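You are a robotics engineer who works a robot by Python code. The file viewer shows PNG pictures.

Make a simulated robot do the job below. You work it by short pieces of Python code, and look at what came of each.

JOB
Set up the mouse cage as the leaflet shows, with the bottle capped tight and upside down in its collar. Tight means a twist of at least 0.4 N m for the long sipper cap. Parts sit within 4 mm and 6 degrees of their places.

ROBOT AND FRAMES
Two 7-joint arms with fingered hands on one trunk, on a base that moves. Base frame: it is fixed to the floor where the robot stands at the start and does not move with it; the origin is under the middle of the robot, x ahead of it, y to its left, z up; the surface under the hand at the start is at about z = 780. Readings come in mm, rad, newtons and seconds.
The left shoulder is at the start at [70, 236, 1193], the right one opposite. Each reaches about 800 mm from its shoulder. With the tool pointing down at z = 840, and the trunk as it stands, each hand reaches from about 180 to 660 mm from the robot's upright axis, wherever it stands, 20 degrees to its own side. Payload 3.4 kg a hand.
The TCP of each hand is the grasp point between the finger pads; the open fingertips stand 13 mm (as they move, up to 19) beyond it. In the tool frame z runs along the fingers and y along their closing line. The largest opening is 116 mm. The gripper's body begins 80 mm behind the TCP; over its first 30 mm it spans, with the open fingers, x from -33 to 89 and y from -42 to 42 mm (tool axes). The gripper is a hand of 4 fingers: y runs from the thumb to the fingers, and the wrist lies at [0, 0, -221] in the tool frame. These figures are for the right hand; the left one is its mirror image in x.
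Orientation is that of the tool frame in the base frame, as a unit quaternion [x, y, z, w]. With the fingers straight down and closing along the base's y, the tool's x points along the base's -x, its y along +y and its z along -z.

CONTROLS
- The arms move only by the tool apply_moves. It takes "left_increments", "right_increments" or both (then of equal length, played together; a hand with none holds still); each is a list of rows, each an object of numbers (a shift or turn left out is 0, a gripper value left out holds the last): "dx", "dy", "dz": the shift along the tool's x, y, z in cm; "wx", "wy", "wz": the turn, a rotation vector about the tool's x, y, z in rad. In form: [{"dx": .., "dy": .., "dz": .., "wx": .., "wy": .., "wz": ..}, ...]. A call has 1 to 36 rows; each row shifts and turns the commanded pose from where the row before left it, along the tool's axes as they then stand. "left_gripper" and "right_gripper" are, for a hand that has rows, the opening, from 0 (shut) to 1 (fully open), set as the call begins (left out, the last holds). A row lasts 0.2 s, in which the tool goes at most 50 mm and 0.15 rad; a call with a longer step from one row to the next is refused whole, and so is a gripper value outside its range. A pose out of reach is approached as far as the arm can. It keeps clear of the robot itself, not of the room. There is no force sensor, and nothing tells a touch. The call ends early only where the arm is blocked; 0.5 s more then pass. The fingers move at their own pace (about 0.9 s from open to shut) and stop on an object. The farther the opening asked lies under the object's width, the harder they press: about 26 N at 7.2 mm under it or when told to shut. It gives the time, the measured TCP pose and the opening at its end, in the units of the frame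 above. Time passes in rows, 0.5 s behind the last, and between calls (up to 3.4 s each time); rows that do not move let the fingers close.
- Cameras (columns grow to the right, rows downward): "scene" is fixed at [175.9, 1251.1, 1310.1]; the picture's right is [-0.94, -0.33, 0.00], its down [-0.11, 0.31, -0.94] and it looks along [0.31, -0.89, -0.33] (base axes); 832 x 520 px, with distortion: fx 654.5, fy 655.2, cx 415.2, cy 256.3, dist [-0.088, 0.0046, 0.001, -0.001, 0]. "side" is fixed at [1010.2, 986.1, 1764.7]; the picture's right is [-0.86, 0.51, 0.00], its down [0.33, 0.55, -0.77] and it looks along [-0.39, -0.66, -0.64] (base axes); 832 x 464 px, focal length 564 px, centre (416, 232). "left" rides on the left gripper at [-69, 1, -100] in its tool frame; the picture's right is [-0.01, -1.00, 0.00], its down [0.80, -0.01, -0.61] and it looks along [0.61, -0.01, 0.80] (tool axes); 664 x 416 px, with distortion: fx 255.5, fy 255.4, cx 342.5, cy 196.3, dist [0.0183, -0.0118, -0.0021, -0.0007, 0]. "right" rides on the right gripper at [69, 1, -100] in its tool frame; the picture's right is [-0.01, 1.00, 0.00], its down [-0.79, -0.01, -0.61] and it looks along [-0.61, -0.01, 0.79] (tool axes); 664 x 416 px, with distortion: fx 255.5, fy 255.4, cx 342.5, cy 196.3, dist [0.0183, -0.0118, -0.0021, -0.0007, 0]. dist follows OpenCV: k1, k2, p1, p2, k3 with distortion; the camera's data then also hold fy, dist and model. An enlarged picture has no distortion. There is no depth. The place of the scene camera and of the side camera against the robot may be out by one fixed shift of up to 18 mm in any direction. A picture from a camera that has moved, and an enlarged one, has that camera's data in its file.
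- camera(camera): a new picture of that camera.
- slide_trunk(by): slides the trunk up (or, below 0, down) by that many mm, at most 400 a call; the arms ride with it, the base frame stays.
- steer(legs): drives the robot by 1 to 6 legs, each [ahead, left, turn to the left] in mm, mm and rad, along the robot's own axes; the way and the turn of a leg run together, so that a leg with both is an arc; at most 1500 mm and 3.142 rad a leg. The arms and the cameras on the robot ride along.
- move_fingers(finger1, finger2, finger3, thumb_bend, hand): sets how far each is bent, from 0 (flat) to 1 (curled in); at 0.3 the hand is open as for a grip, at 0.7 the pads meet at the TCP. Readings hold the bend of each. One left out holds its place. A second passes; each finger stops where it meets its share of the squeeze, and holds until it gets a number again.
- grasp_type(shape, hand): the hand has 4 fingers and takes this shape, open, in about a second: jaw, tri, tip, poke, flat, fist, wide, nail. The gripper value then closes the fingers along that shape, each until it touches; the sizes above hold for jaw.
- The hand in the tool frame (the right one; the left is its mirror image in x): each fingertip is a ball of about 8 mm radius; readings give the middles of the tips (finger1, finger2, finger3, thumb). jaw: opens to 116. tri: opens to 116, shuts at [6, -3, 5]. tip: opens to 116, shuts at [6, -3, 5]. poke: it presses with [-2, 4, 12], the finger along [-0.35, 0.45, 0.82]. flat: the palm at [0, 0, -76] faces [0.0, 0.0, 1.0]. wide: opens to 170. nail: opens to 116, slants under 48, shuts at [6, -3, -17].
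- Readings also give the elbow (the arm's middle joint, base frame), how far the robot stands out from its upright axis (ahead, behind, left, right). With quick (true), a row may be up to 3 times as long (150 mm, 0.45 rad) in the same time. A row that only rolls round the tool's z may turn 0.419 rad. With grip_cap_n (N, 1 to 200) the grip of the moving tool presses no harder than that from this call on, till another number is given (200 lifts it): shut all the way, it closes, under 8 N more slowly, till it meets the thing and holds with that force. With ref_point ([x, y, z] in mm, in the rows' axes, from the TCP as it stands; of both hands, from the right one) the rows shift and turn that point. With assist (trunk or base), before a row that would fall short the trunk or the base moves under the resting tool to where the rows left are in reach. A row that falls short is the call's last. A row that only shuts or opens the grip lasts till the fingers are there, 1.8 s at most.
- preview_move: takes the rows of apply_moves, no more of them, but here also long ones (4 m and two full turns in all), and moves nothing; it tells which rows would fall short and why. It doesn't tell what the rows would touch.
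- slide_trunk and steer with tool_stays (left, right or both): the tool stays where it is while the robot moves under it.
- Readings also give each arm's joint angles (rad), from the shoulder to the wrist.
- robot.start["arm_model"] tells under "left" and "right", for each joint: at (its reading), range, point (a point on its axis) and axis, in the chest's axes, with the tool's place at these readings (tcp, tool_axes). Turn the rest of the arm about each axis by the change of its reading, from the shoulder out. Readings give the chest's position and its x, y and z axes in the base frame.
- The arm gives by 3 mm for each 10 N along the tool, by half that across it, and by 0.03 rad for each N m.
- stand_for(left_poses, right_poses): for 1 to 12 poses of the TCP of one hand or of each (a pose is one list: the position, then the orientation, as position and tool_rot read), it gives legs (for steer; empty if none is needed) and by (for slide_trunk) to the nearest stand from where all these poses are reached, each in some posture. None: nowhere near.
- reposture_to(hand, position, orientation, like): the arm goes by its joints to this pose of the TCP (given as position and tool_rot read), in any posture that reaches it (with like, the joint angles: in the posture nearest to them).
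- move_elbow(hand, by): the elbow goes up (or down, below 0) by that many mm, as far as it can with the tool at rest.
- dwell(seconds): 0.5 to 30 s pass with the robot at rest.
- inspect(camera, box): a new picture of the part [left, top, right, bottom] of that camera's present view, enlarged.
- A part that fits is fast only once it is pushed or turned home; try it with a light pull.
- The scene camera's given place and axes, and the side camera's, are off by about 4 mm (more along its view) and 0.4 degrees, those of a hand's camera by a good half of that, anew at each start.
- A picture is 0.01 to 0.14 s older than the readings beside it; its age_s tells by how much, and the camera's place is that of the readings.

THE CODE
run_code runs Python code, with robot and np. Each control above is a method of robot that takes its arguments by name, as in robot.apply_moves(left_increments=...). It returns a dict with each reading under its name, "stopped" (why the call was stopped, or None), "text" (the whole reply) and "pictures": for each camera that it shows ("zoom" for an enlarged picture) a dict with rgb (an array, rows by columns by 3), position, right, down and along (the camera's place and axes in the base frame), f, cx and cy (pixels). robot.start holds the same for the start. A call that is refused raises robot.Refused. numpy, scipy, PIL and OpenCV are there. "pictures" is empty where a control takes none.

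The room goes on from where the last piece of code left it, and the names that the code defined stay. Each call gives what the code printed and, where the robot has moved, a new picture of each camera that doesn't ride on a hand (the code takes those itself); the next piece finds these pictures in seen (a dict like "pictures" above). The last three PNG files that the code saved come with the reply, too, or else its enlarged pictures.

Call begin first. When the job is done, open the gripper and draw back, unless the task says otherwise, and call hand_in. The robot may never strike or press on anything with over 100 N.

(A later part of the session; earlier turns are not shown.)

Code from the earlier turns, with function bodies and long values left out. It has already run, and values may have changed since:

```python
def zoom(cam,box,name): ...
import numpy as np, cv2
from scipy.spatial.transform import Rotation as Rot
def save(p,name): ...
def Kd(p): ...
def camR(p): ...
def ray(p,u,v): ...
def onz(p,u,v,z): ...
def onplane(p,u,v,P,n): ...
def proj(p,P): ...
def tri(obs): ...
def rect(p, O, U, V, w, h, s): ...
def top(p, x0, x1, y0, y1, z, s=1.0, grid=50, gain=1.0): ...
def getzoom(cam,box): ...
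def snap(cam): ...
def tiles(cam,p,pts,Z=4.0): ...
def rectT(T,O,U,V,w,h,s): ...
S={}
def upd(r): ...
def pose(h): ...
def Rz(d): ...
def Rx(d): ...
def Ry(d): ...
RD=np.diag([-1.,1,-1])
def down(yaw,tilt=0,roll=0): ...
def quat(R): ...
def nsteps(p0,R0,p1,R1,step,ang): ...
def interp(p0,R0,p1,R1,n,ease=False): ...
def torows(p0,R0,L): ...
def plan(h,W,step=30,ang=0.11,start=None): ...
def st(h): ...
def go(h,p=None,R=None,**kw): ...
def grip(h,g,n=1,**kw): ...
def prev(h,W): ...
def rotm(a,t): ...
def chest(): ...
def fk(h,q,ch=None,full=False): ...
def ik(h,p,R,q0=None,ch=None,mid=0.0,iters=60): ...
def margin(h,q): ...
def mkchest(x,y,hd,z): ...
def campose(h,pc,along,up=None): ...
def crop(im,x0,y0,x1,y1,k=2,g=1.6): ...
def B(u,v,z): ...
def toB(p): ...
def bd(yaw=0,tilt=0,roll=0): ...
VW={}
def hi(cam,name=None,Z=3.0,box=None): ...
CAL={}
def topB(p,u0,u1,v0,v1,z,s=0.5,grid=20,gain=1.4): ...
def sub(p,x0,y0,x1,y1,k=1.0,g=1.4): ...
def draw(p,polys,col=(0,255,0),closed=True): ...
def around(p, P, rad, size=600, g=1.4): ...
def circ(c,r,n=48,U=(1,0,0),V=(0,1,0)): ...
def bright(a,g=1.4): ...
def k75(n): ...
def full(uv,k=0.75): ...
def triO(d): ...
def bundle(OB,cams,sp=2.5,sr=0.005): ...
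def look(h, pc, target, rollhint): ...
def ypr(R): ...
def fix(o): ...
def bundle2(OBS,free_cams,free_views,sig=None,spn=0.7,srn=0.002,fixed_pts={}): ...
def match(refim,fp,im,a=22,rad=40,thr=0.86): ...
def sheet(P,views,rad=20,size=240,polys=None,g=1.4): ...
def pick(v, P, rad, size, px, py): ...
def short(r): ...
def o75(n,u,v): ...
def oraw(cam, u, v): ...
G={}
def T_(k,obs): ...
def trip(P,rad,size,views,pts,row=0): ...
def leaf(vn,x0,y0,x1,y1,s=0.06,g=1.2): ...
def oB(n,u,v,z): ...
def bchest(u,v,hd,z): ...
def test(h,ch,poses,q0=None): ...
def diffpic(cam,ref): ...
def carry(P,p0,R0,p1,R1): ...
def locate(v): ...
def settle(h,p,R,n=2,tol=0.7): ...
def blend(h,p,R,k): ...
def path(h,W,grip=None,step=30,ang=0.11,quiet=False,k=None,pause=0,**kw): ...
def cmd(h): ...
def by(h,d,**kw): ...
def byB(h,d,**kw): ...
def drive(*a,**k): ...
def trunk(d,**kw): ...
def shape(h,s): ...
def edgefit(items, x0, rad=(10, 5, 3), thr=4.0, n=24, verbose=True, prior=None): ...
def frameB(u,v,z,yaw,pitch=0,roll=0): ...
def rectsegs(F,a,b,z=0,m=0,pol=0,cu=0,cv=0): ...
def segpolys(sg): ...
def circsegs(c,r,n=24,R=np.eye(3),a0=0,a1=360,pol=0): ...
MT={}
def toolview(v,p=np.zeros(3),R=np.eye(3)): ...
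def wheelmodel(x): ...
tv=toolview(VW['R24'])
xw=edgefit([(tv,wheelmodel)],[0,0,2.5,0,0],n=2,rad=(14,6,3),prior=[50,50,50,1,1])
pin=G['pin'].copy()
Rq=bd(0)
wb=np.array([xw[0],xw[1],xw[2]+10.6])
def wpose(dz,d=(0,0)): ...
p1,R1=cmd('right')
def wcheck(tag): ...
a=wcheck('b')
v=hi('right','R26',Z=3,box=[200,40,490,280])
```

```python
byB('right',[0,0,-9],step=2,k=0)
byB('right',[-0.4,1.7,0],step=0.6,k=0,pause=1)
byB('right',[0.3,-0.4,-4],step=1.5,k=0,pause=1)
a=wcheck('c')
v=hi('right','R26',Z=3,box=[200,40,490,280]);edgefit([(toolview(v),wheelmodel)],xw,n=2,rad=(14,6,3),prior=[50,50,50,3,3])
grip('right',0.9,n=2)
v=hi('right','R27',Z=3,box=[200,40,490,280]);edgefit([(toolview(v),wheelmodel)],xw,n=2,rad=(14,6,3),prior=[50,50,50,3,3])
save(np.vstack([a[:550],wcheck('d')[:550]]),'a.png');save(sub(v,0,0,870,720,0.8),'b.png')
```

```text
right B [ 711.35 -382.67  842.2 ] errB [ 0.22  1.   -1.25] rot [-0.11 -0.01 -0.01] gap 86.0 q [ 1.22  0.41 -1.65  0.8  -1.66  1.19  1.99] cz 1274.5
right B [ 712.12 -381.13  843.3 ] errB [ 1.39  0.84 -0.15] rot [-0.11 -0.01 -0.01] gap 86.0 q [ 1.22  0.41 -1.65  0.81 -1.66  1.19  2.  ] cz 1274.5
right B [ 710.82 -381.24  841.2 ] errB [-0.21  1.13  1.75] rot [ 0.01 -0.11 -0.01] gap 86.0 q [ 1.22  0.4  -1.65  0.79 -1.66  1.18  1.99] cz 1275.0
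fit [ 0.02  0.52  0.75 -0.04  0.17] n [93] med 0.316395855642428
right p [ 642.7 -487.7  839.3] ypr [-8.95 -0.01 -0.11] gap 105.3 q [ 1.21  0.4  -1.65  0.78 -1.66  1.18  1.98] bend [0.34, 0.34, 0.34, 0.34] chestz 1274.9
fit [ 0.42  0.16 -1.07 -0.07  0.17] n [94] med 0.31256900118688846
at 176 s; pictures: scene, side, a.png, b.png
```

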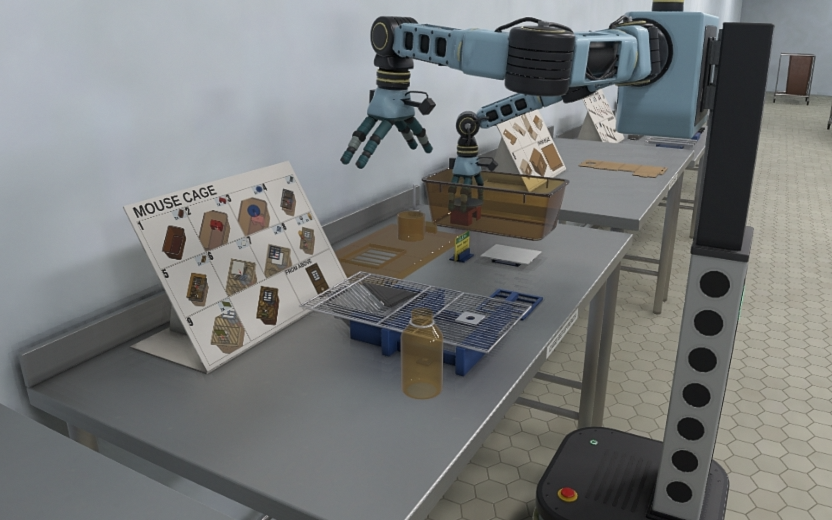

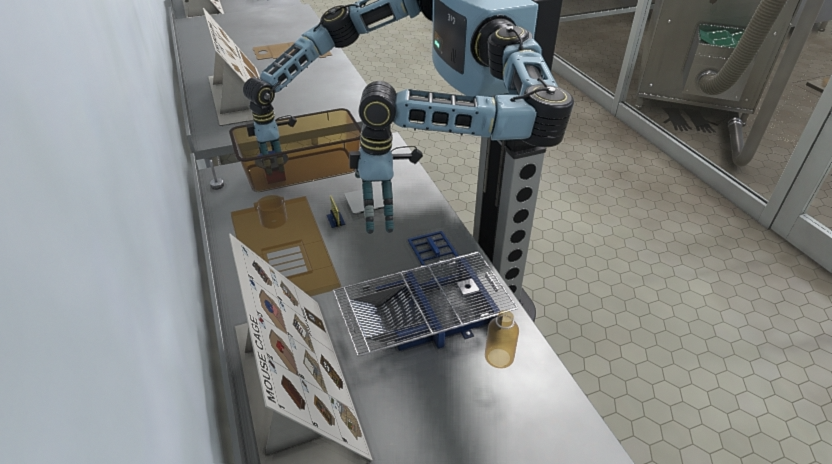

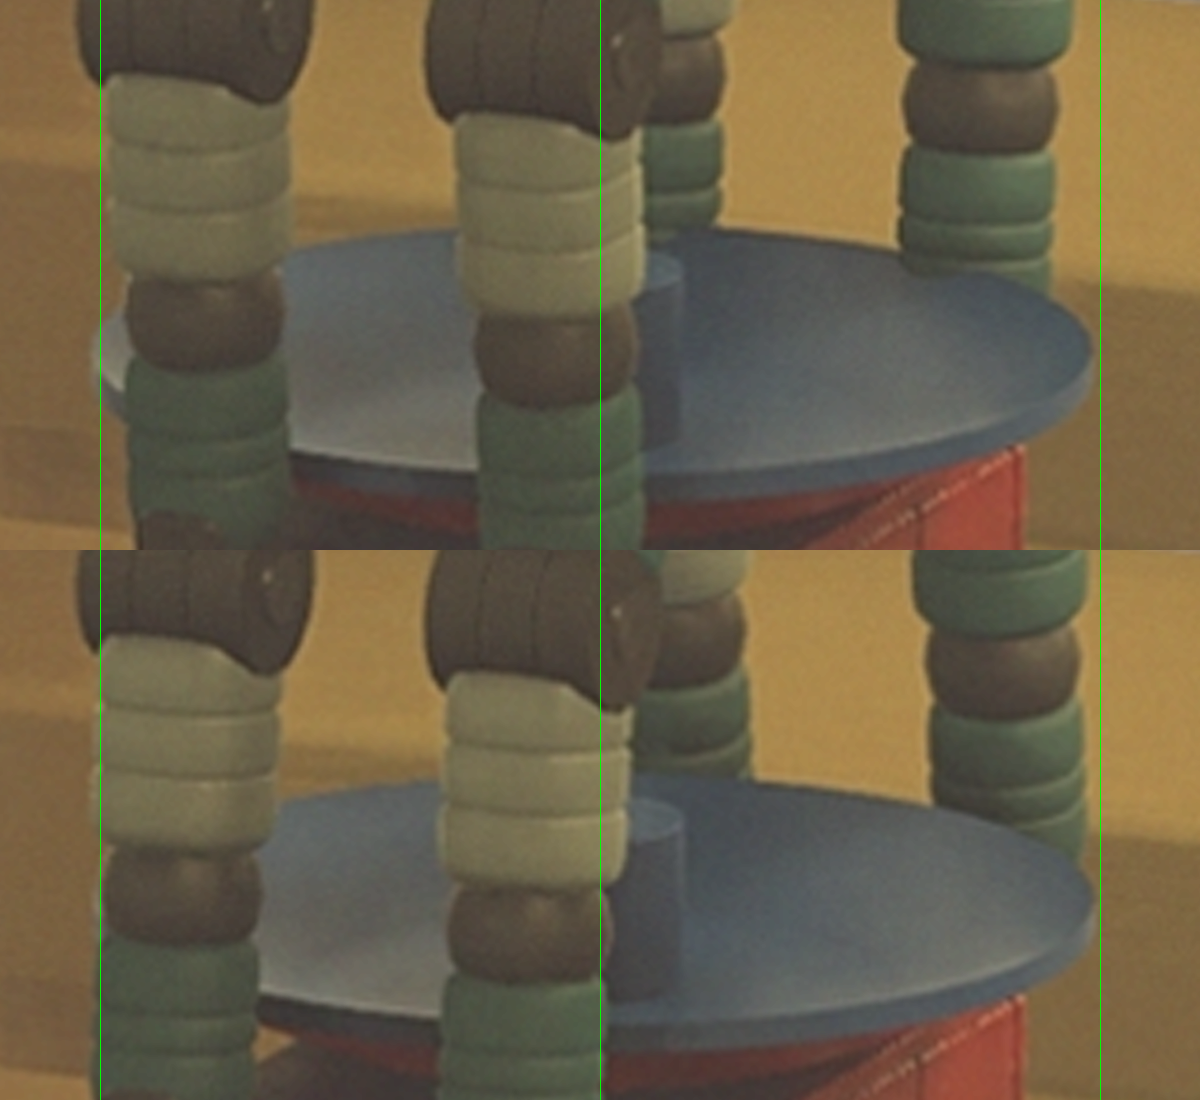

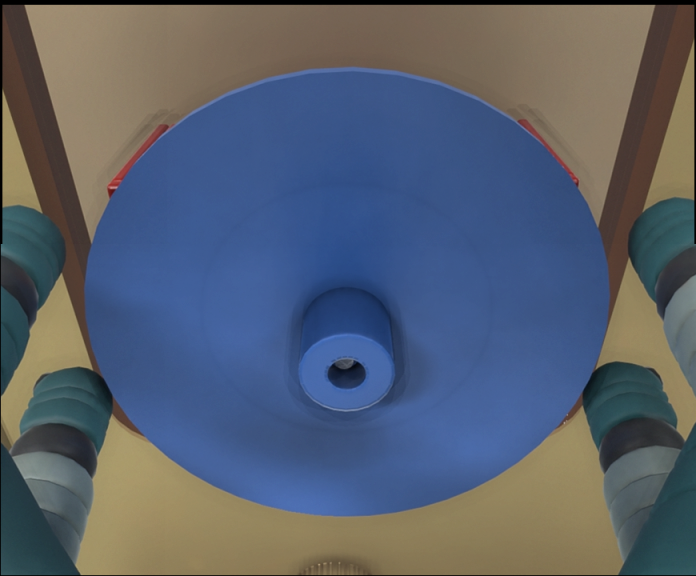

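```python
by('right',[0,0,60],step=12)
path('right',[(B(690,-383,1000),None)],step=20)
shape('right','wide')
path('right',[(B(660,-384,1030),bd(90,10)),(B(690,-384,1020),bd(180,35))],step=30)
v=hi('right','R28',Z=4,box=[200,0,480,350])
hi('scene','sc',Z=6,box=[400,140,590,260]);hi('side','sd',Z=6,box=[215,90,375,200])
f1=lambda x:rectsegs(frameB(x[0],x[1],783,x[2]),153.7,69,m=22,pol=1)
x=edgefit([(v,f1)],[627,-382.5,0])
y=edgefit([(v,lambda x:circsegs(B(x[0],x[1],838.5),x[2],48))],[712,-382,50],n=2)
print('wheel rel',y[:2]-x[:2])
edgefit([(v,lambda x:circsegs(B(*x),50.05,48)),(VW['sc'],lambda x:circsegs(B(*x),50.05,24,a0=170,a1=350))],[712,-382,838.5],n=2)
save(sub(v,0,0,1120,1400,0.7,1.2),'a.png')
save(sheet(pin,['sc','sd'],70,600,polys=[],g=2),'b.png')
```

```text
right B [ 711.96 -382.07  899.7 ] errB [0.93 0.3  0.25] rot [ 0.01 -0.11 -0.01] gap 105.3 q [ 1.32  0.51 -1.64  1.   -1.66  1.29  2.07] cz 1274.9
right B [ 689.71 -383.49  999.4 ] errB [-0.29 -0.49 -0.6 ] rot [ 0.   -0.06 -0.  ] gap 105.3 q [ 1.51  0.68 -1.63  1.31 -1.59  1.46  2.2 ] cz 1272.0
right B [ 689.69 -384.   1020.7 ] errB [-0.31  0.    0.7 ] rot [ 0.03 -0.05 -0.21] gap 168.9 q [ 1.67  1.01 -1.9   1.96 -2.2   1.01 -0.39] cz 1271.4
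fit [ 627.65 -380.49   -0.04] n [71] med 0.5403220540626625
fit [ 713.44 -379.7    50.47] n [96] med 0.021640617366061245
wheel rel [85.79  0.79]
fit [ 713.23 -379.73  840.91] n [96, 32] med 0.23809310854080357
at 187 s; pictures: scene, side, a.png, b.png
```

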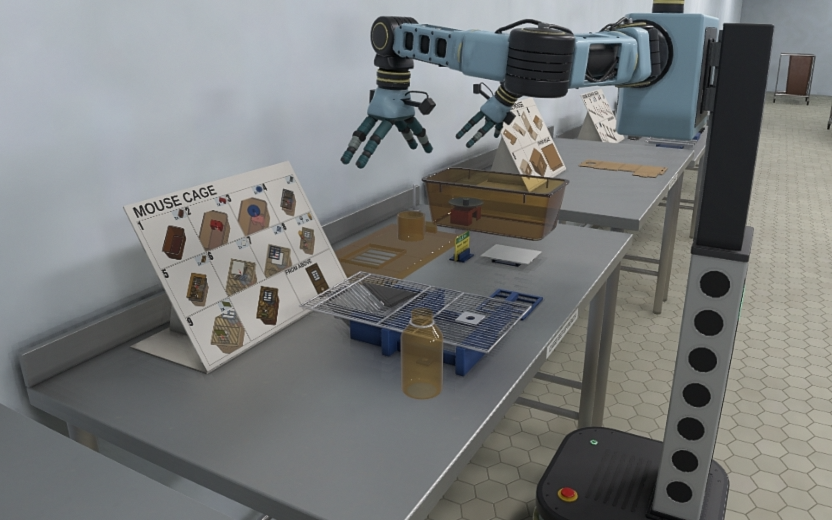

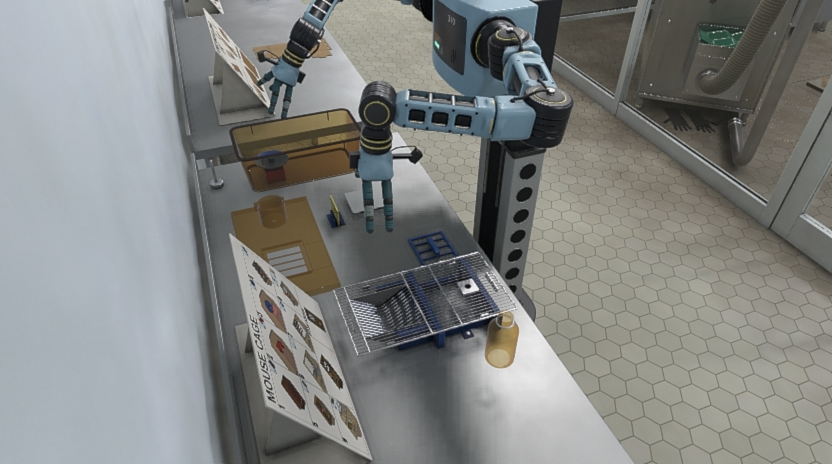

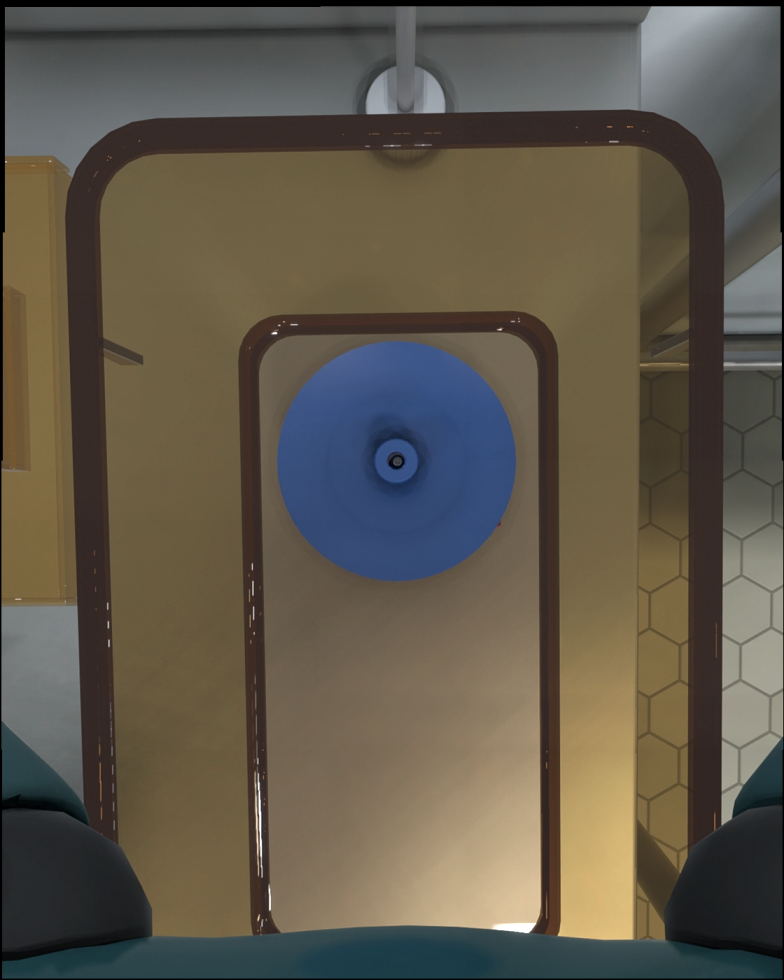

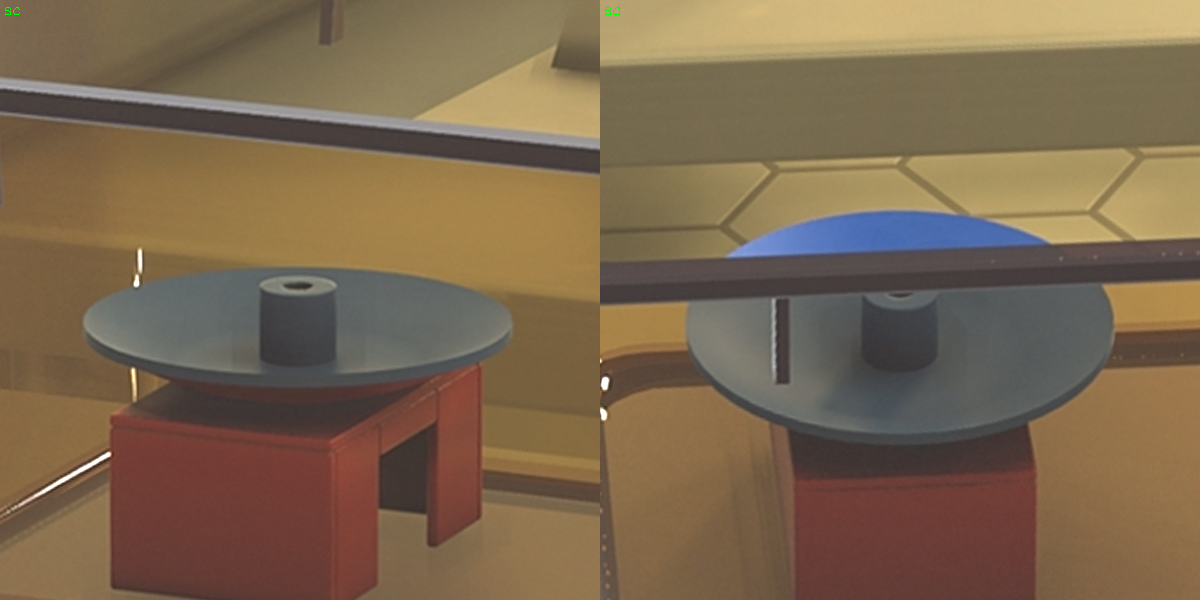

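```python
LEGS=[(317,-451),(321,-628)]
def baseclear(u,v,hd):
    out=[]
    for L in LEGS:
        d=Rz(hd).T@np.array([L[0]-u,L[1]-v,0.]);q=np.array([max(d[0]-(225-100),(-263+100)-d[0],0),max(abs(d[1])-(225-100),0)])
        out.append(np.linalg.norm(q)-100-20)
    return min(out)
res=[]
for hd in (0,-5,-10,-15,-20,-25,-30):
  for v_ in range(-400,-100,20):
    for u_ in range(20,170,10):
        if baseclear(u_,v_,hd)<22: continue
        d=[]
        for sg in(1,-1):
            sh=np.array([u_,v_,0])+Rz(hd)@[69,sg*236,0];d.append(np.linalg.norm(np.array([691,-382+sg*80,0])-sh))
        res.append((round(max(d)),u_,v_,hd,np.round(d),round(baseclear(u_,v_,hd))))
res.sort(key=lambda r:r[0])
for r_ in res[:8]:print(r_)
for z in(1130,1180):
  for tilt in(0,-8):
    ch=bchest(*res[0][1:4],z)
    test('left',ch,[(B(691,-302,919),bd(0,tilt))]);test('right',ch,[(B(691,-462,919),bd(0,tilt))])
# base outline from the pictures
zoom('scene',[520,400,760,520],'a.png')
```

```text
(535, 160, -160, -15, array([535., 528.]), 34)
(543, 150, -160, -15, array([543., 538.]), 39)
(547, 140, -180, -15, array([538., 547.]), 27)
(549, 160, -140, -15, array([549., 531.]), 52)
(550, 160, -160, -20, array([514., 550.]), 35)
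(551, 150, -180, -10, array([551., 515.]), 22)
(551, 140, -160, -15, array([551., 548.]), 44)
(552, 160, -140, -20, array([528., 552.]), 52)
left [ 691. -302.  919.] [ 1.6   0.05 -1.58  0.96 -1.54  1.58 -0.4 ] err 0.0 0.0 margin 0.43
right [ 691. -462.  919.] [ 1.58  0.39 -1.56  1.03 -1.57  1.59  1.95] err 0.0 0.0 margin 0.42
left [ 691. -302.  919.] [ 1.61  0.12 -1.61  1.15 -1.66  1.52 -0.27] err 0.0 0.0 margin 0.48
right [ 691. -462.  919.] [ 1.55  0.52 -1.52  1.26 -1.66  1.48  2.05] err 0.0 0.0 margin 0.52
left [ 691. -302.  919.] [ 1.49  0.05 -1.59  0.95 -1.62  1.51 -0.4 ] err 0.0 0.0 margin 0.45
right [ 691. -462.  919.] [ 1.48  0.38 -1.55  1.01 -1.63  1.52  1.94] err 0.0 0.0 margin 0.49
left [ 691. -302.  919.] [ 1.5   0.11 -1.62  1.14 -1.74  1.46 -0.26] err 0.0 0.0 margin 0.51
right [ 691. -462.  919.] [ 1.45  0.51 -1.52  1.25 -1.73  1.41  2.05] err 0.0 0.0 margin 0.60
at 187 s; pictures: a.png
```

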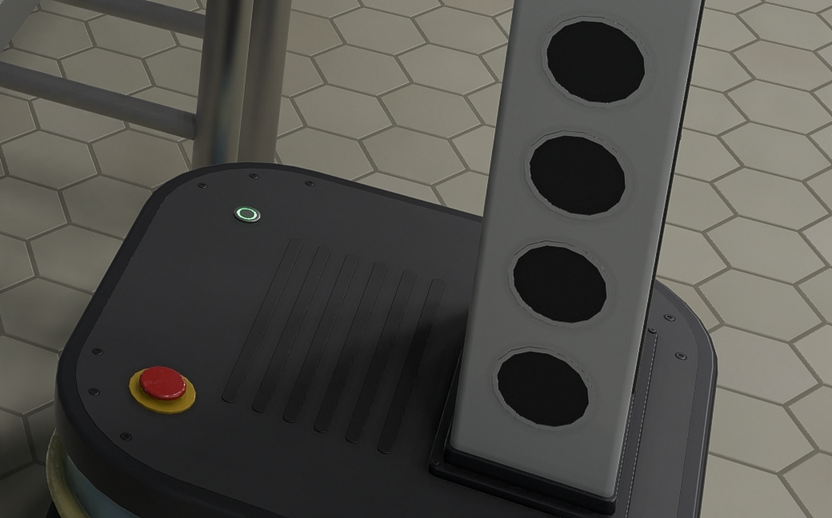

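```python
zv=hi('scene','scb',Z=3,box=[520,400,760,520])
k=832/240/3
def bp(u,v,z):
    P=onz(zv,u/k,v/k,z);c,C=chest();return np.round((C.T@(P-c))[:2])
for z in(200,230,260,290):
    print(z,[bp(*q,z) for q in[(203,186),(254,176),(310,184),(97,351),(95,391),(126,437)]],'edge',[bp(*q,z) for q in[(400,194),(250,162),(170,178),(100,275),(716,400)]])
o=hi('side','sdb',Z=3,box=[460,200,640,400]);save(sub(o,0,0,540,600),'a.png')
```

```text
200 [array([ 181., -121.]), array([ 148., -153.]), array([ 107., -164.]), array([194., 105.]), array([182., 145.]), array([150., 178.])] edge [array([  41., -185.]), array([ 156., -170.]), array([ 206., -118.]), array([218.,  23.]), array([-198.,  -53.])]
230 [array([171., -79.]), array([ 140., -111.]), array([  99., -121.]), array([184., 141.]), array([173., 180.]), array([141., 212.])] edge [array([  36., -142.]), array([ 147., -127.]), array([196., -77.]), array([208.,  61.]), array([-197.,  -13.])]
260 [array([162., -37.]), array([131., -68.]), array([ 92., -78.]), array([175., 176.]), array([164., 214.]), array([133., 246.])] edge [array([ 30., -98.]), array([139., -84.]), array([186., -35.]), array([198.,  99.]), array([-196.,   27.])]
290 [array([152.,   5.]), array([123., -25.]), array([ 85., -35.]), array([165., 212.]), array([154., 249.]), array([124., 279.])] edge [array([ 25., -55.]), array([130., -41.]), array([176.,   7.]), array([187., 137.]), array([-195.,   67.])]
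at 187 s; pictures: a.png
```

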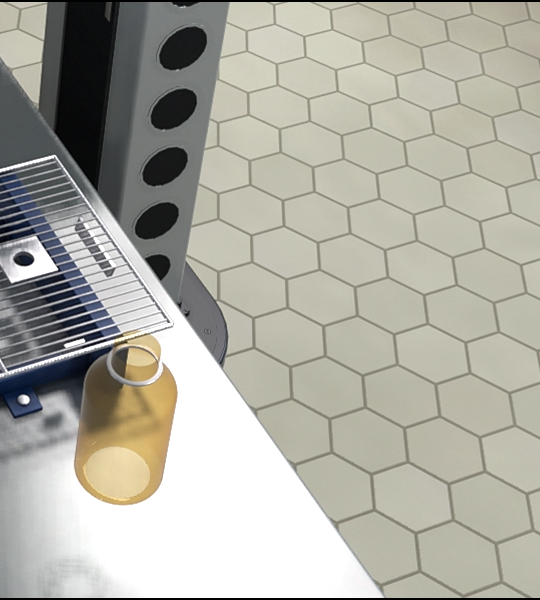

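```python
shape('left','jaw');shape('right','jaw')
path('right',[(B(650,-400,1040),bd(90,5)),(B(640,-420,1040),bd(15))],step=30,grip=0.55)
path('left',[(B(600,120,1060),bd(90)),(B(640,-60,1040),bd(15))],step=30,grip=0.55)
drive(20,545,0)
drive(20,545,-15)
```

```text
right B [ 639.71 -419.9  1040.6 ] errB [-0.29  0.1   0.6 ] rot [0.11 0.02 0.12] gap 63.5 q [ 1.59  0.92 -1.64  1.6  -1.56  1.52  1.98] cz 1275.3
left B [ 639.5   -58.74 1040.  ] errB [-0.5   1.26  0.  ] rot [-0.16  0.2   0.01] gap 63.6 q [ 1.43  0.47 -1.43  1.5  -1.7   1.64 -0.29] cz 1276.0
robot at [ 24.95 543.29] -0.7475782967370765 chest [  28.4   547.69 1275.9 ]
left [ 538.93  634.37 1038.5 ] [14.55  0.13 -0.22]
right [ 535.18  271.97 1039.9 ] [14.44  0.23 -0.1 ]
robot at [ 17.41 545.53] -15.014227395494576 chest [  21.59  545.99 1275.9 ]
left [ 538.21  504.74 1040.1 ] [ 0.22 -0.01 -0.11]
right [ 444.9   156.02 1040.6 ] [0.22 0.01 0.11]
at 206 s; pictures: scene, side
```

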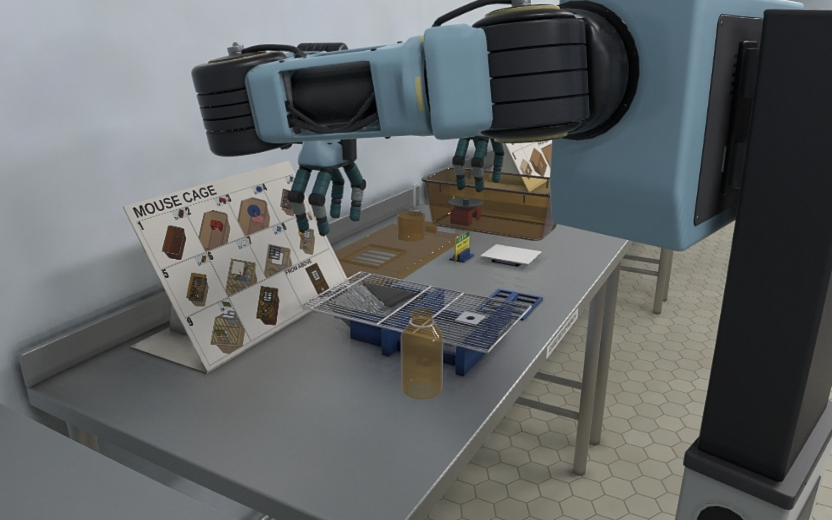

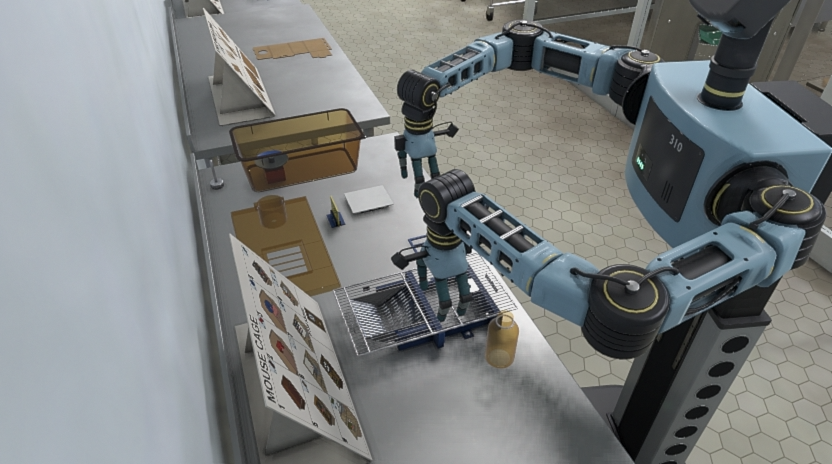

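```python
open('lib9.py','w').write('''
def both(PL,PR,step=20,ang=0.08,gl=None,gr=None,k=0.3,pause=0,preview=False,**kw):
    s0={h:cmd(h) for h in('left','right')};T={'left':PL,'right':PR}
    T={h:(np.array(T[h][0],float) if T[h][0] is not None else s0[h][0],T[h][1] if T[h][1] is not None else s0[h][1]) for h in T}
    n=max(nsteps(*s0[h],*T[h],step,ang) for h in T)
    rows={h:torows(*s0[h],interp(*s0[h],*T[h],n,n>3))+[dict(dx=0)]*pause for h in T}
    if preview: print(robot.preview_move(left_increments=rows['left'],right_increments=rows['right'])['text'][:500]);return
    a={}
    if gl is not None:a['left_gripper']=float(gl)
    if gr is not None:a['right_gripper']=float(gr)
    r=upd(robot.apply_moves(left_increments=rows['left'],right_increments=rows['right'],**a,**kw));short(r)
    bad=bool(r.get('stopped')) or 'out of reach' in r['text'] or 'blocked' in r['text'];S['bad']=bad
    for h in T:
        pm,Rm=pose(h);p,R=T[h];blend(h,p,R,1.0 if bad else k)
        print(h,'B',toB(pm),'errB',toB(pm-p),'rot',toB(np.degrees(Rot.from_matrix(Rm@R.T).as_rotvec())),'gap',S[h+'_finger_gap'],'q',np.array(S[h+'_joint angles']),'cz',S['chest position'][2])
    return r
def bothby(d,yaw=0,c=None,rot=None,**kw):
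    Q=Rz(yaw) if rot is None else rot;T=[]
    c=c if c is not None else (cmd('left')[0]+cmd('right')[0])/2
    for h in('left','right'):
        p,R=cmd(h);T.append((c+Q@(p-c)+B(*d),Q@R))
    return both(*T,**kw)
''')
exec(open('lib9.py').read())
LID=frameB(495.5,317.6,831.5,-0.35)
def LP_(u,v,z,F=None): F=F or LID; return F[0]+F[1]@np.array([u,v,z],float)
RL=LID[1]@RD
PL=(LP_(64,80,200),RL);PR=(LP_(64,-80,200),RL)
both(PL,PR,preview=True)
both(PL,PR,step=25,k=0.6)
trunk(-120)
hi('left','L11');hi('right','R29')
def lidframe(F,a=187.3,b=102.2): return [[LP_(a,b,0,F),LP_(-a,b,0,F),LP_(-a,-b,0,F),LP_(a,-b,0,F)]]
def lidov(F): return lidframe(F)+[[LP_(20,s*58,0,F),LP_(160,s*58,0,F)] for s in(1,-1)]+[circ(LP_(-110.5,0,1,F),8)]
save(draw(sub(VW['L11'],0,0,1992,1060,0.7,1.1),lidov(LID)),'a.png');save(draw(sub(VW['R29'],0,0,1992,1060,0.7,1.1),lidov(LID)),'b.png')
```

```text
every row is in reach
left fingertips at the last pose, as now bent (base frame): [[642.0, 339.0, 1027.0], [604.0, 347.0, 1027.0], [591.0, 268.0, 1027.0], [629.0, 261.0, 1027.0]]
right fingertips at the last pose, as now bent (base frame): [[579.0, 189.0, 1026.0], [616.0, 183.0, 1026.0], [603.0, 105.0, 1026.0], [566.0, 110.0, 1026.0]]
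left B [ 562.07  396.85 1032.4 ] errB [ 2.09 -0.36  0.9 ] rot [-0.1  -0.24  0.11] gap 63.6 q [ 1.47  0.02 -1.45  0.91 -1.73  1.59 -0.43] cz 1275.9
right B [ 560.81  237.57 1031.2 ] errB [ 1.8   0.36 -0.3 ] rot [ 0.12 -0.11  0.11] gap 63.5 q [ 1.55  0.38 -1.62  0.99 -1.56  1.51  1.93] cz 1275.9
chest [108.6, 535.1, 1158.7]
at 212 s; pictures: scene, side, a.png, b.png
```

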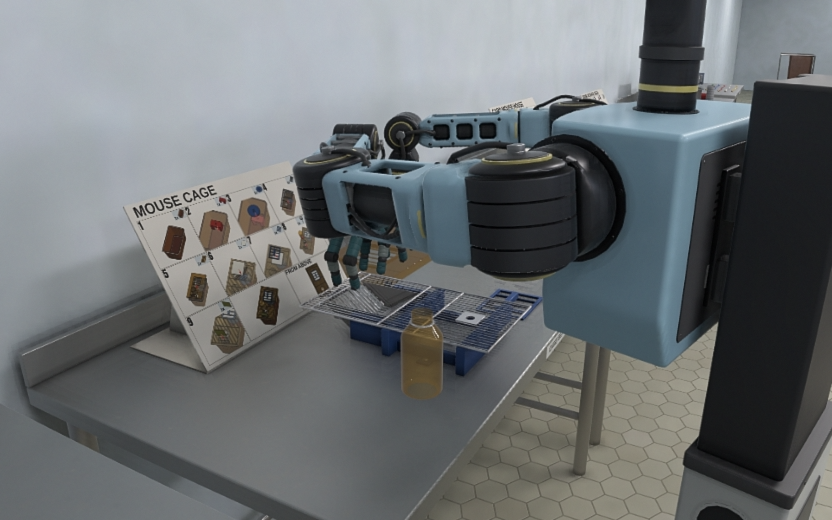

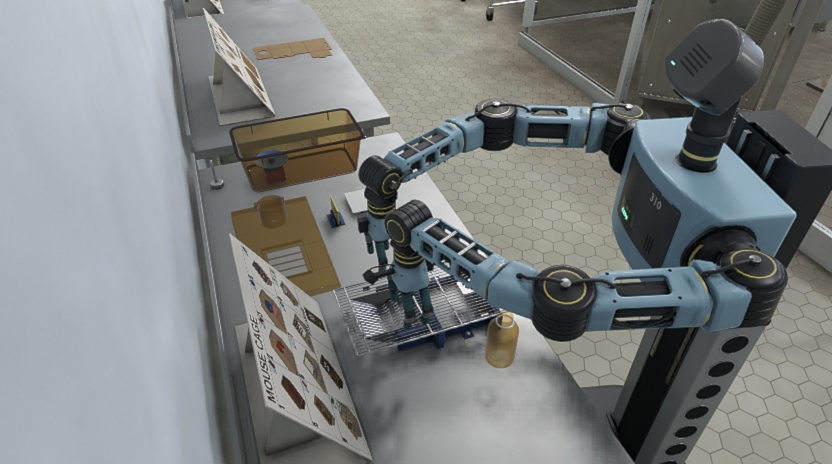

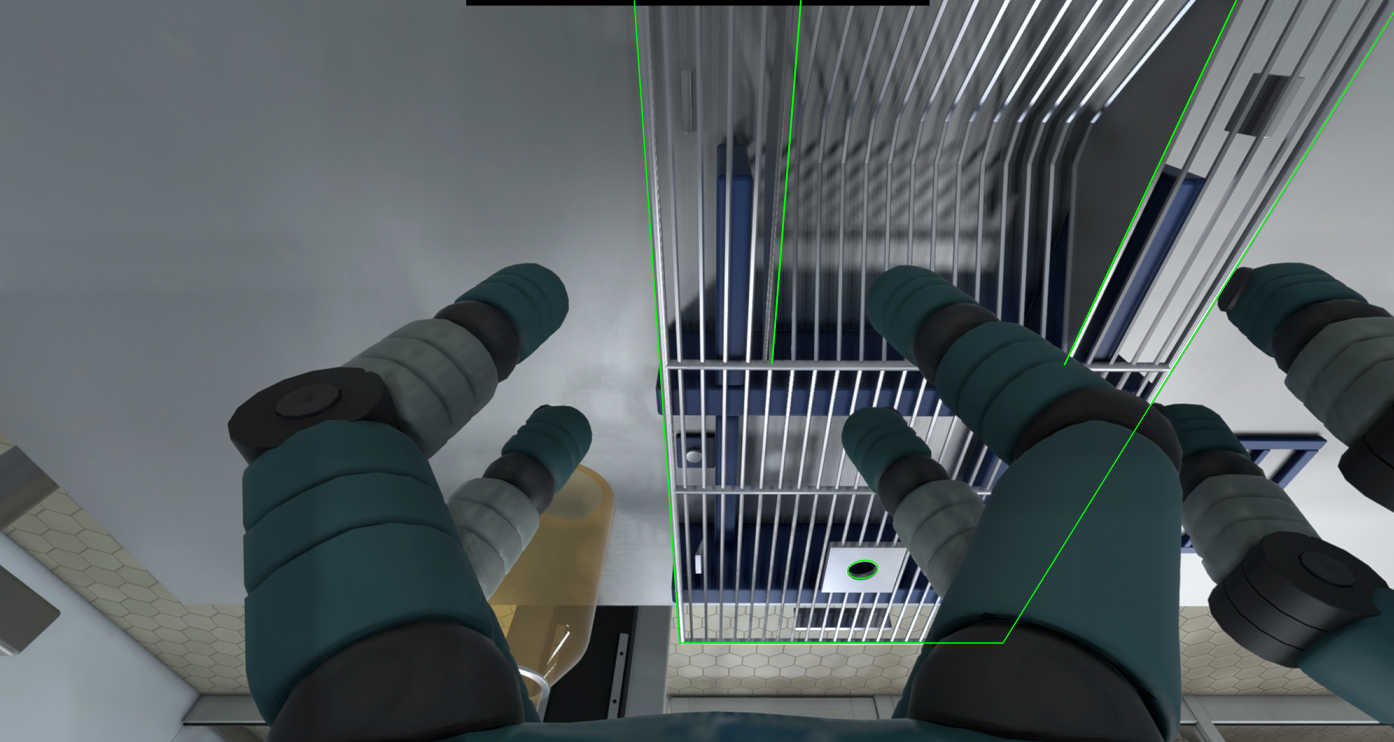

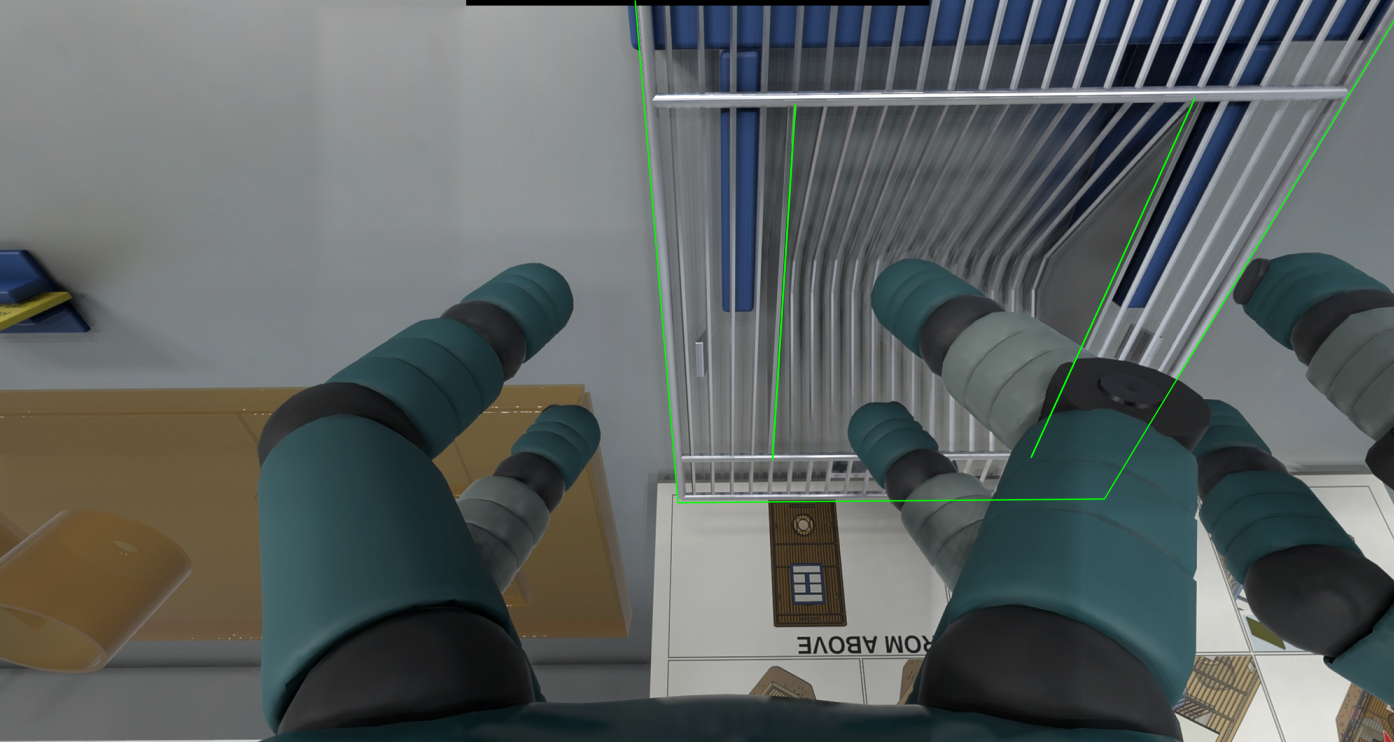

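```python
both((LP_(65,80,20),RL),(LP_(65,-80,20),RL),step=15,k=0.5)
both((LP_(65,80,10),RL),(LP_(65,-80,10),RL),step=5,k=0.2)
both((LP_(65,80,5),RL),(LP_(65,-80,5),RL),step=3,k=0)
print(S['left_fingertips'],S['right_fingertips'])
both((LP_(65,80,0.5),RL),(LP_(65,-80,0.5),RL),step=3,k=0)
print(S['left_fingertips'],S['right_fingertips'])
hi('left','L11',Z=2);hi('right','R29',Z=2)
save(np.vstack([draw(sub(VW[n],0,0,1328,700,0.9,1.1),lidov(LID))['rgb'] for n in('L11','R29')]),'a.png')
zoom('scene',[290,240,450,345],'b.png')
```

```text
left B [562.43 396.5  849.6 ] errB [ 1.45 -0.7  -1.9 ] rot [ 0.21  0.25 -0.47] gap 63.6 q [ 1.36 -0.02 -1.48  0.83 -1.79  1.49 -0.48] cz 1158.6
right B [560.5 235.7 852.6] errB [ 0.49 -1.51  1.1 ] rot [-0.26  0.44  0.11] gap 63.5 q [ 1.45  0.34 -1.64  0.92 -1.6   1.42  1.9 ] cz 1158.6
left B [560.57 398.03 841.1 ] errB [-0.42  0.83 -0.4 ] rot [0.1  0.24 0.11] gap 63.6 q [ 1.34 -0.02 -1.49  0.82 -1.8   1.48 -0.47] cz 1158.6
right B [560.77 237.87 841.7 ] errB [0.75 0.66 0.2 ] rot [ 0.22  0.13 -0.36] gap 63.5 q [ 1.43  0.34 -1.64  0.92 -1.61  1.4   1.91] cz 1158.6
left B [560.59 397.93 835.2 ] errB [-0.4   0.73 -1.3 ] rot [0.1  0.24 0.11] gap 63.6 q [ 1.34 -0.03 -1.49  0.8  -1.8   1.47 -0.48] cz 1158.6
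right B [559.4  238.16 837.2 ] errB [-0.61  0.95  0.7 ] rot [ 0.23  0.02 -0.36] gap 63.5 q [ 1.42  0.34 -1.64  0.92 -1.61  1.39  1.91] cz 1158.6
[[-19.4, 38.6, 5.3], [19.5, 40.1, 4.4], [18.5, -40.1, 4.7], [-18.7, -39.8, 5.1]] [[19.5, 40.5, 5.0], [-19.5, 40.5, 4.7], [-19.4, -40.0, 5.0], [18.9, -39.4, 4.9]]
left B [561.01 397.19 831.9 ] errB [ 0.02 -0.01 -0.1 ] rot [-0.01  0.11  0.22] gap 63.7 q [ 1.33 -0.03 -1.5   0.8  -1.8   1.46 -0.48] cz 1158.7
right B [560.31 236.88 832.7 ] errB [ 0.3  -0.32  0.7 ] rot [ 0.23  0.02 -0.24] gap 63.5 q [ 1.42  0.34 -1.64  0.91 -1.61  1.38  1.9 ] cz 1158.7
[[-19.4, 38.6, 5.3], [19.5, 40.1, 4.4], [18.5, -40.1, 4.7], [-18.7, -39.8, 5.1]] [[19.5, 40.5, 5.0], [-19.5, 40.5, 4.7], [-19.4, -40.0, 5.0], [18.9, -39.4, 4.9]]
at 217 s; pictures: scene, side, a.png, b.png
```

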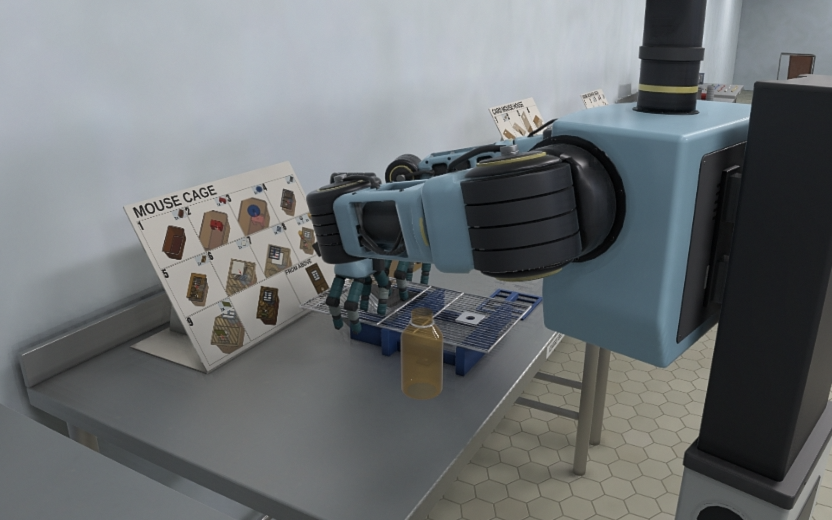

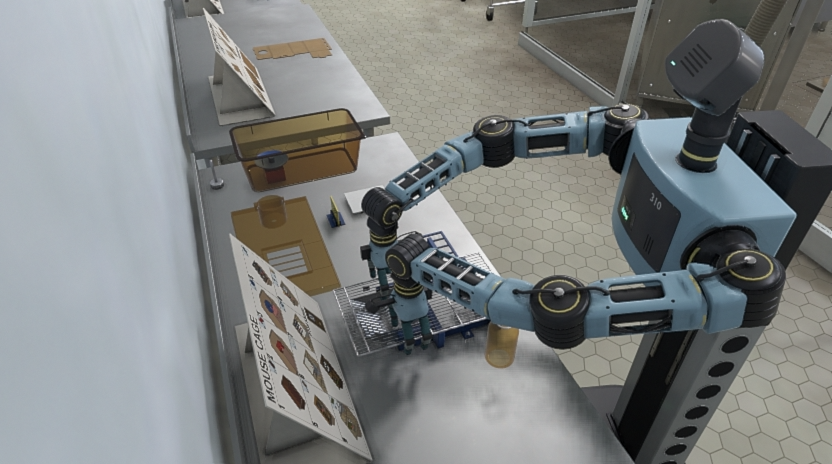

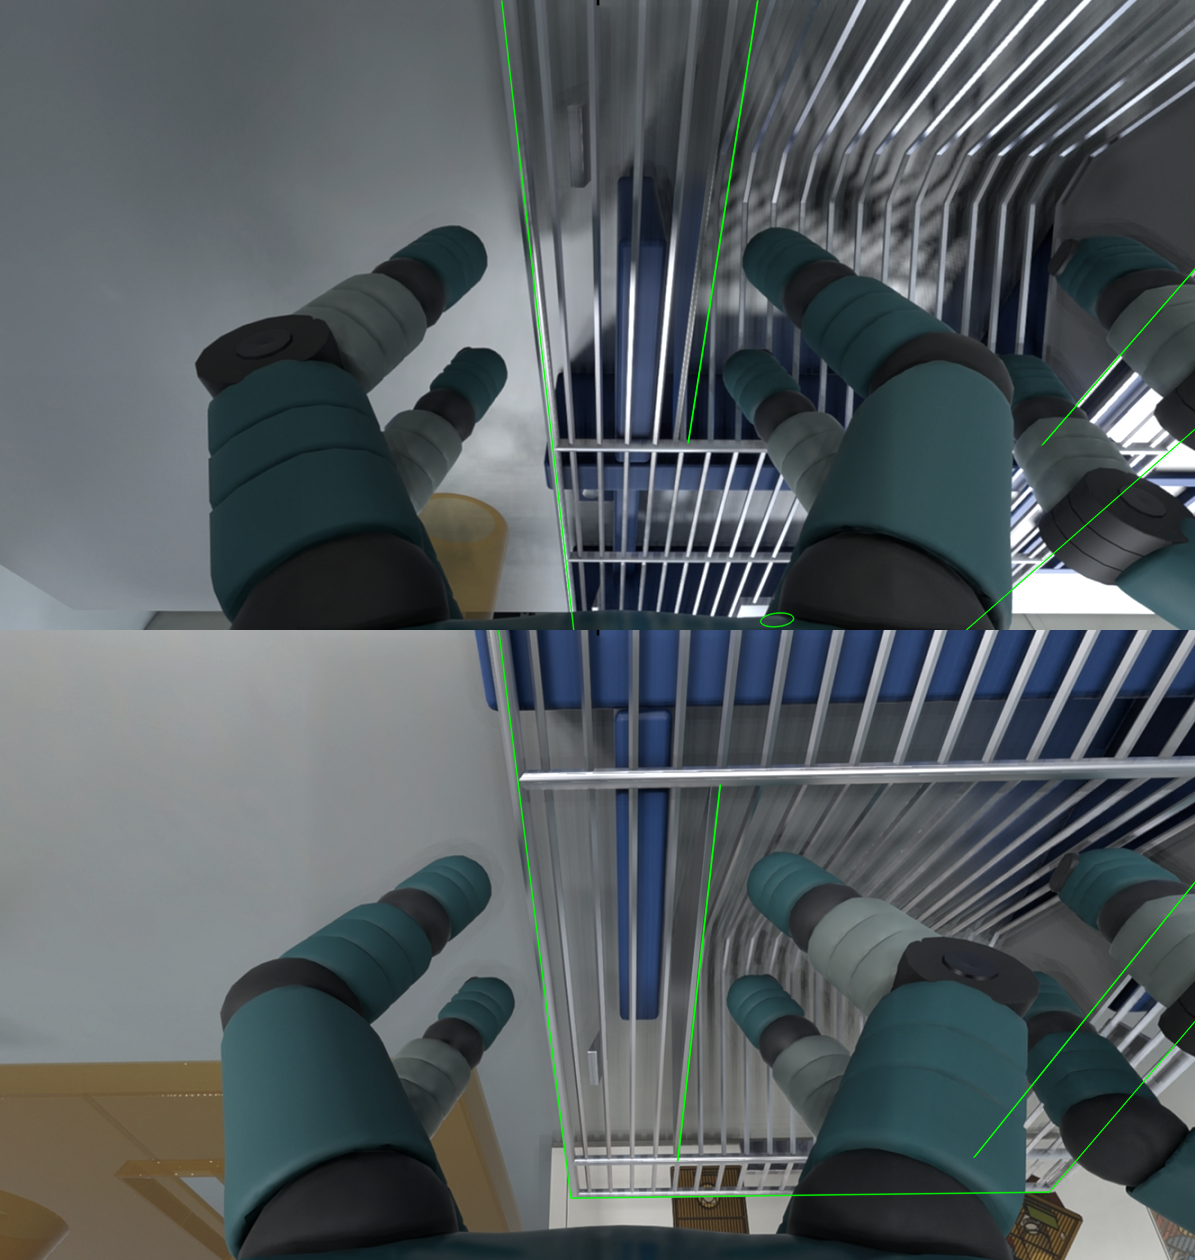

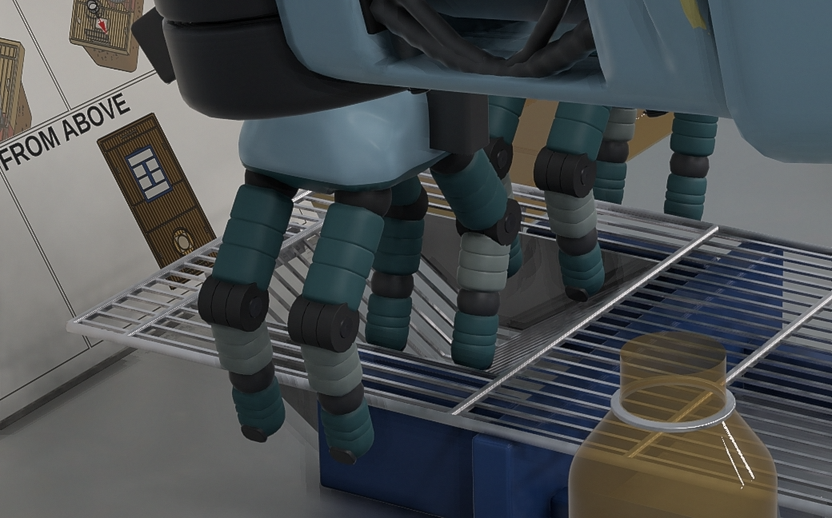

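```python
r=both((None,None),(None,None),gl=0,gr=0,k=0,grip_cap_n=24,pause=2)
print(S['left_fingertips'],S['right_fingertips'])
hi('left','L12',Z=2);hi('right','R30',Z=2)
save(np.vstack([draw(sub(VW[n],0,0,1328,700,0.9,1.1),lidov(LID))['rgb'] for n in('L12','R30')]),'a.png')
zoom('scene',[290,240,450,345],'b.png')
```

```text
left B [560.81 397.16 831.6 ] errB [-0.18 -0.04 -0.4 ] rot [-0.94  0.27  0.11] gap 35.2 q [ 1.33 -0.01 -1.49  0.83 -1.8   1.45 -0.48] cz 1158.6
right B [559.23 238.63 833.  ] errB [-0.78  1.43  1.  ] rot [ 1.37  0.1  -0.36] gap 35.8 q [ 1.41  0.34 -1.64  0.91 -1.6   1.38  1.89] cz 1158.6
[[-18.6, 22.9, 5.1], [18.9, 24.4, 5.0], [19.1, -24.9, 3.7], [-18.6, -24.8, 4.4]] [[18.6, 26.5, 4.3], [-18.9, 26.0, 4.1], [-18.2, -23.2, 4.9], [19.3, -24.4, 3.7]]
at 219 s; pictures: scene, side, a.png, b.png
```

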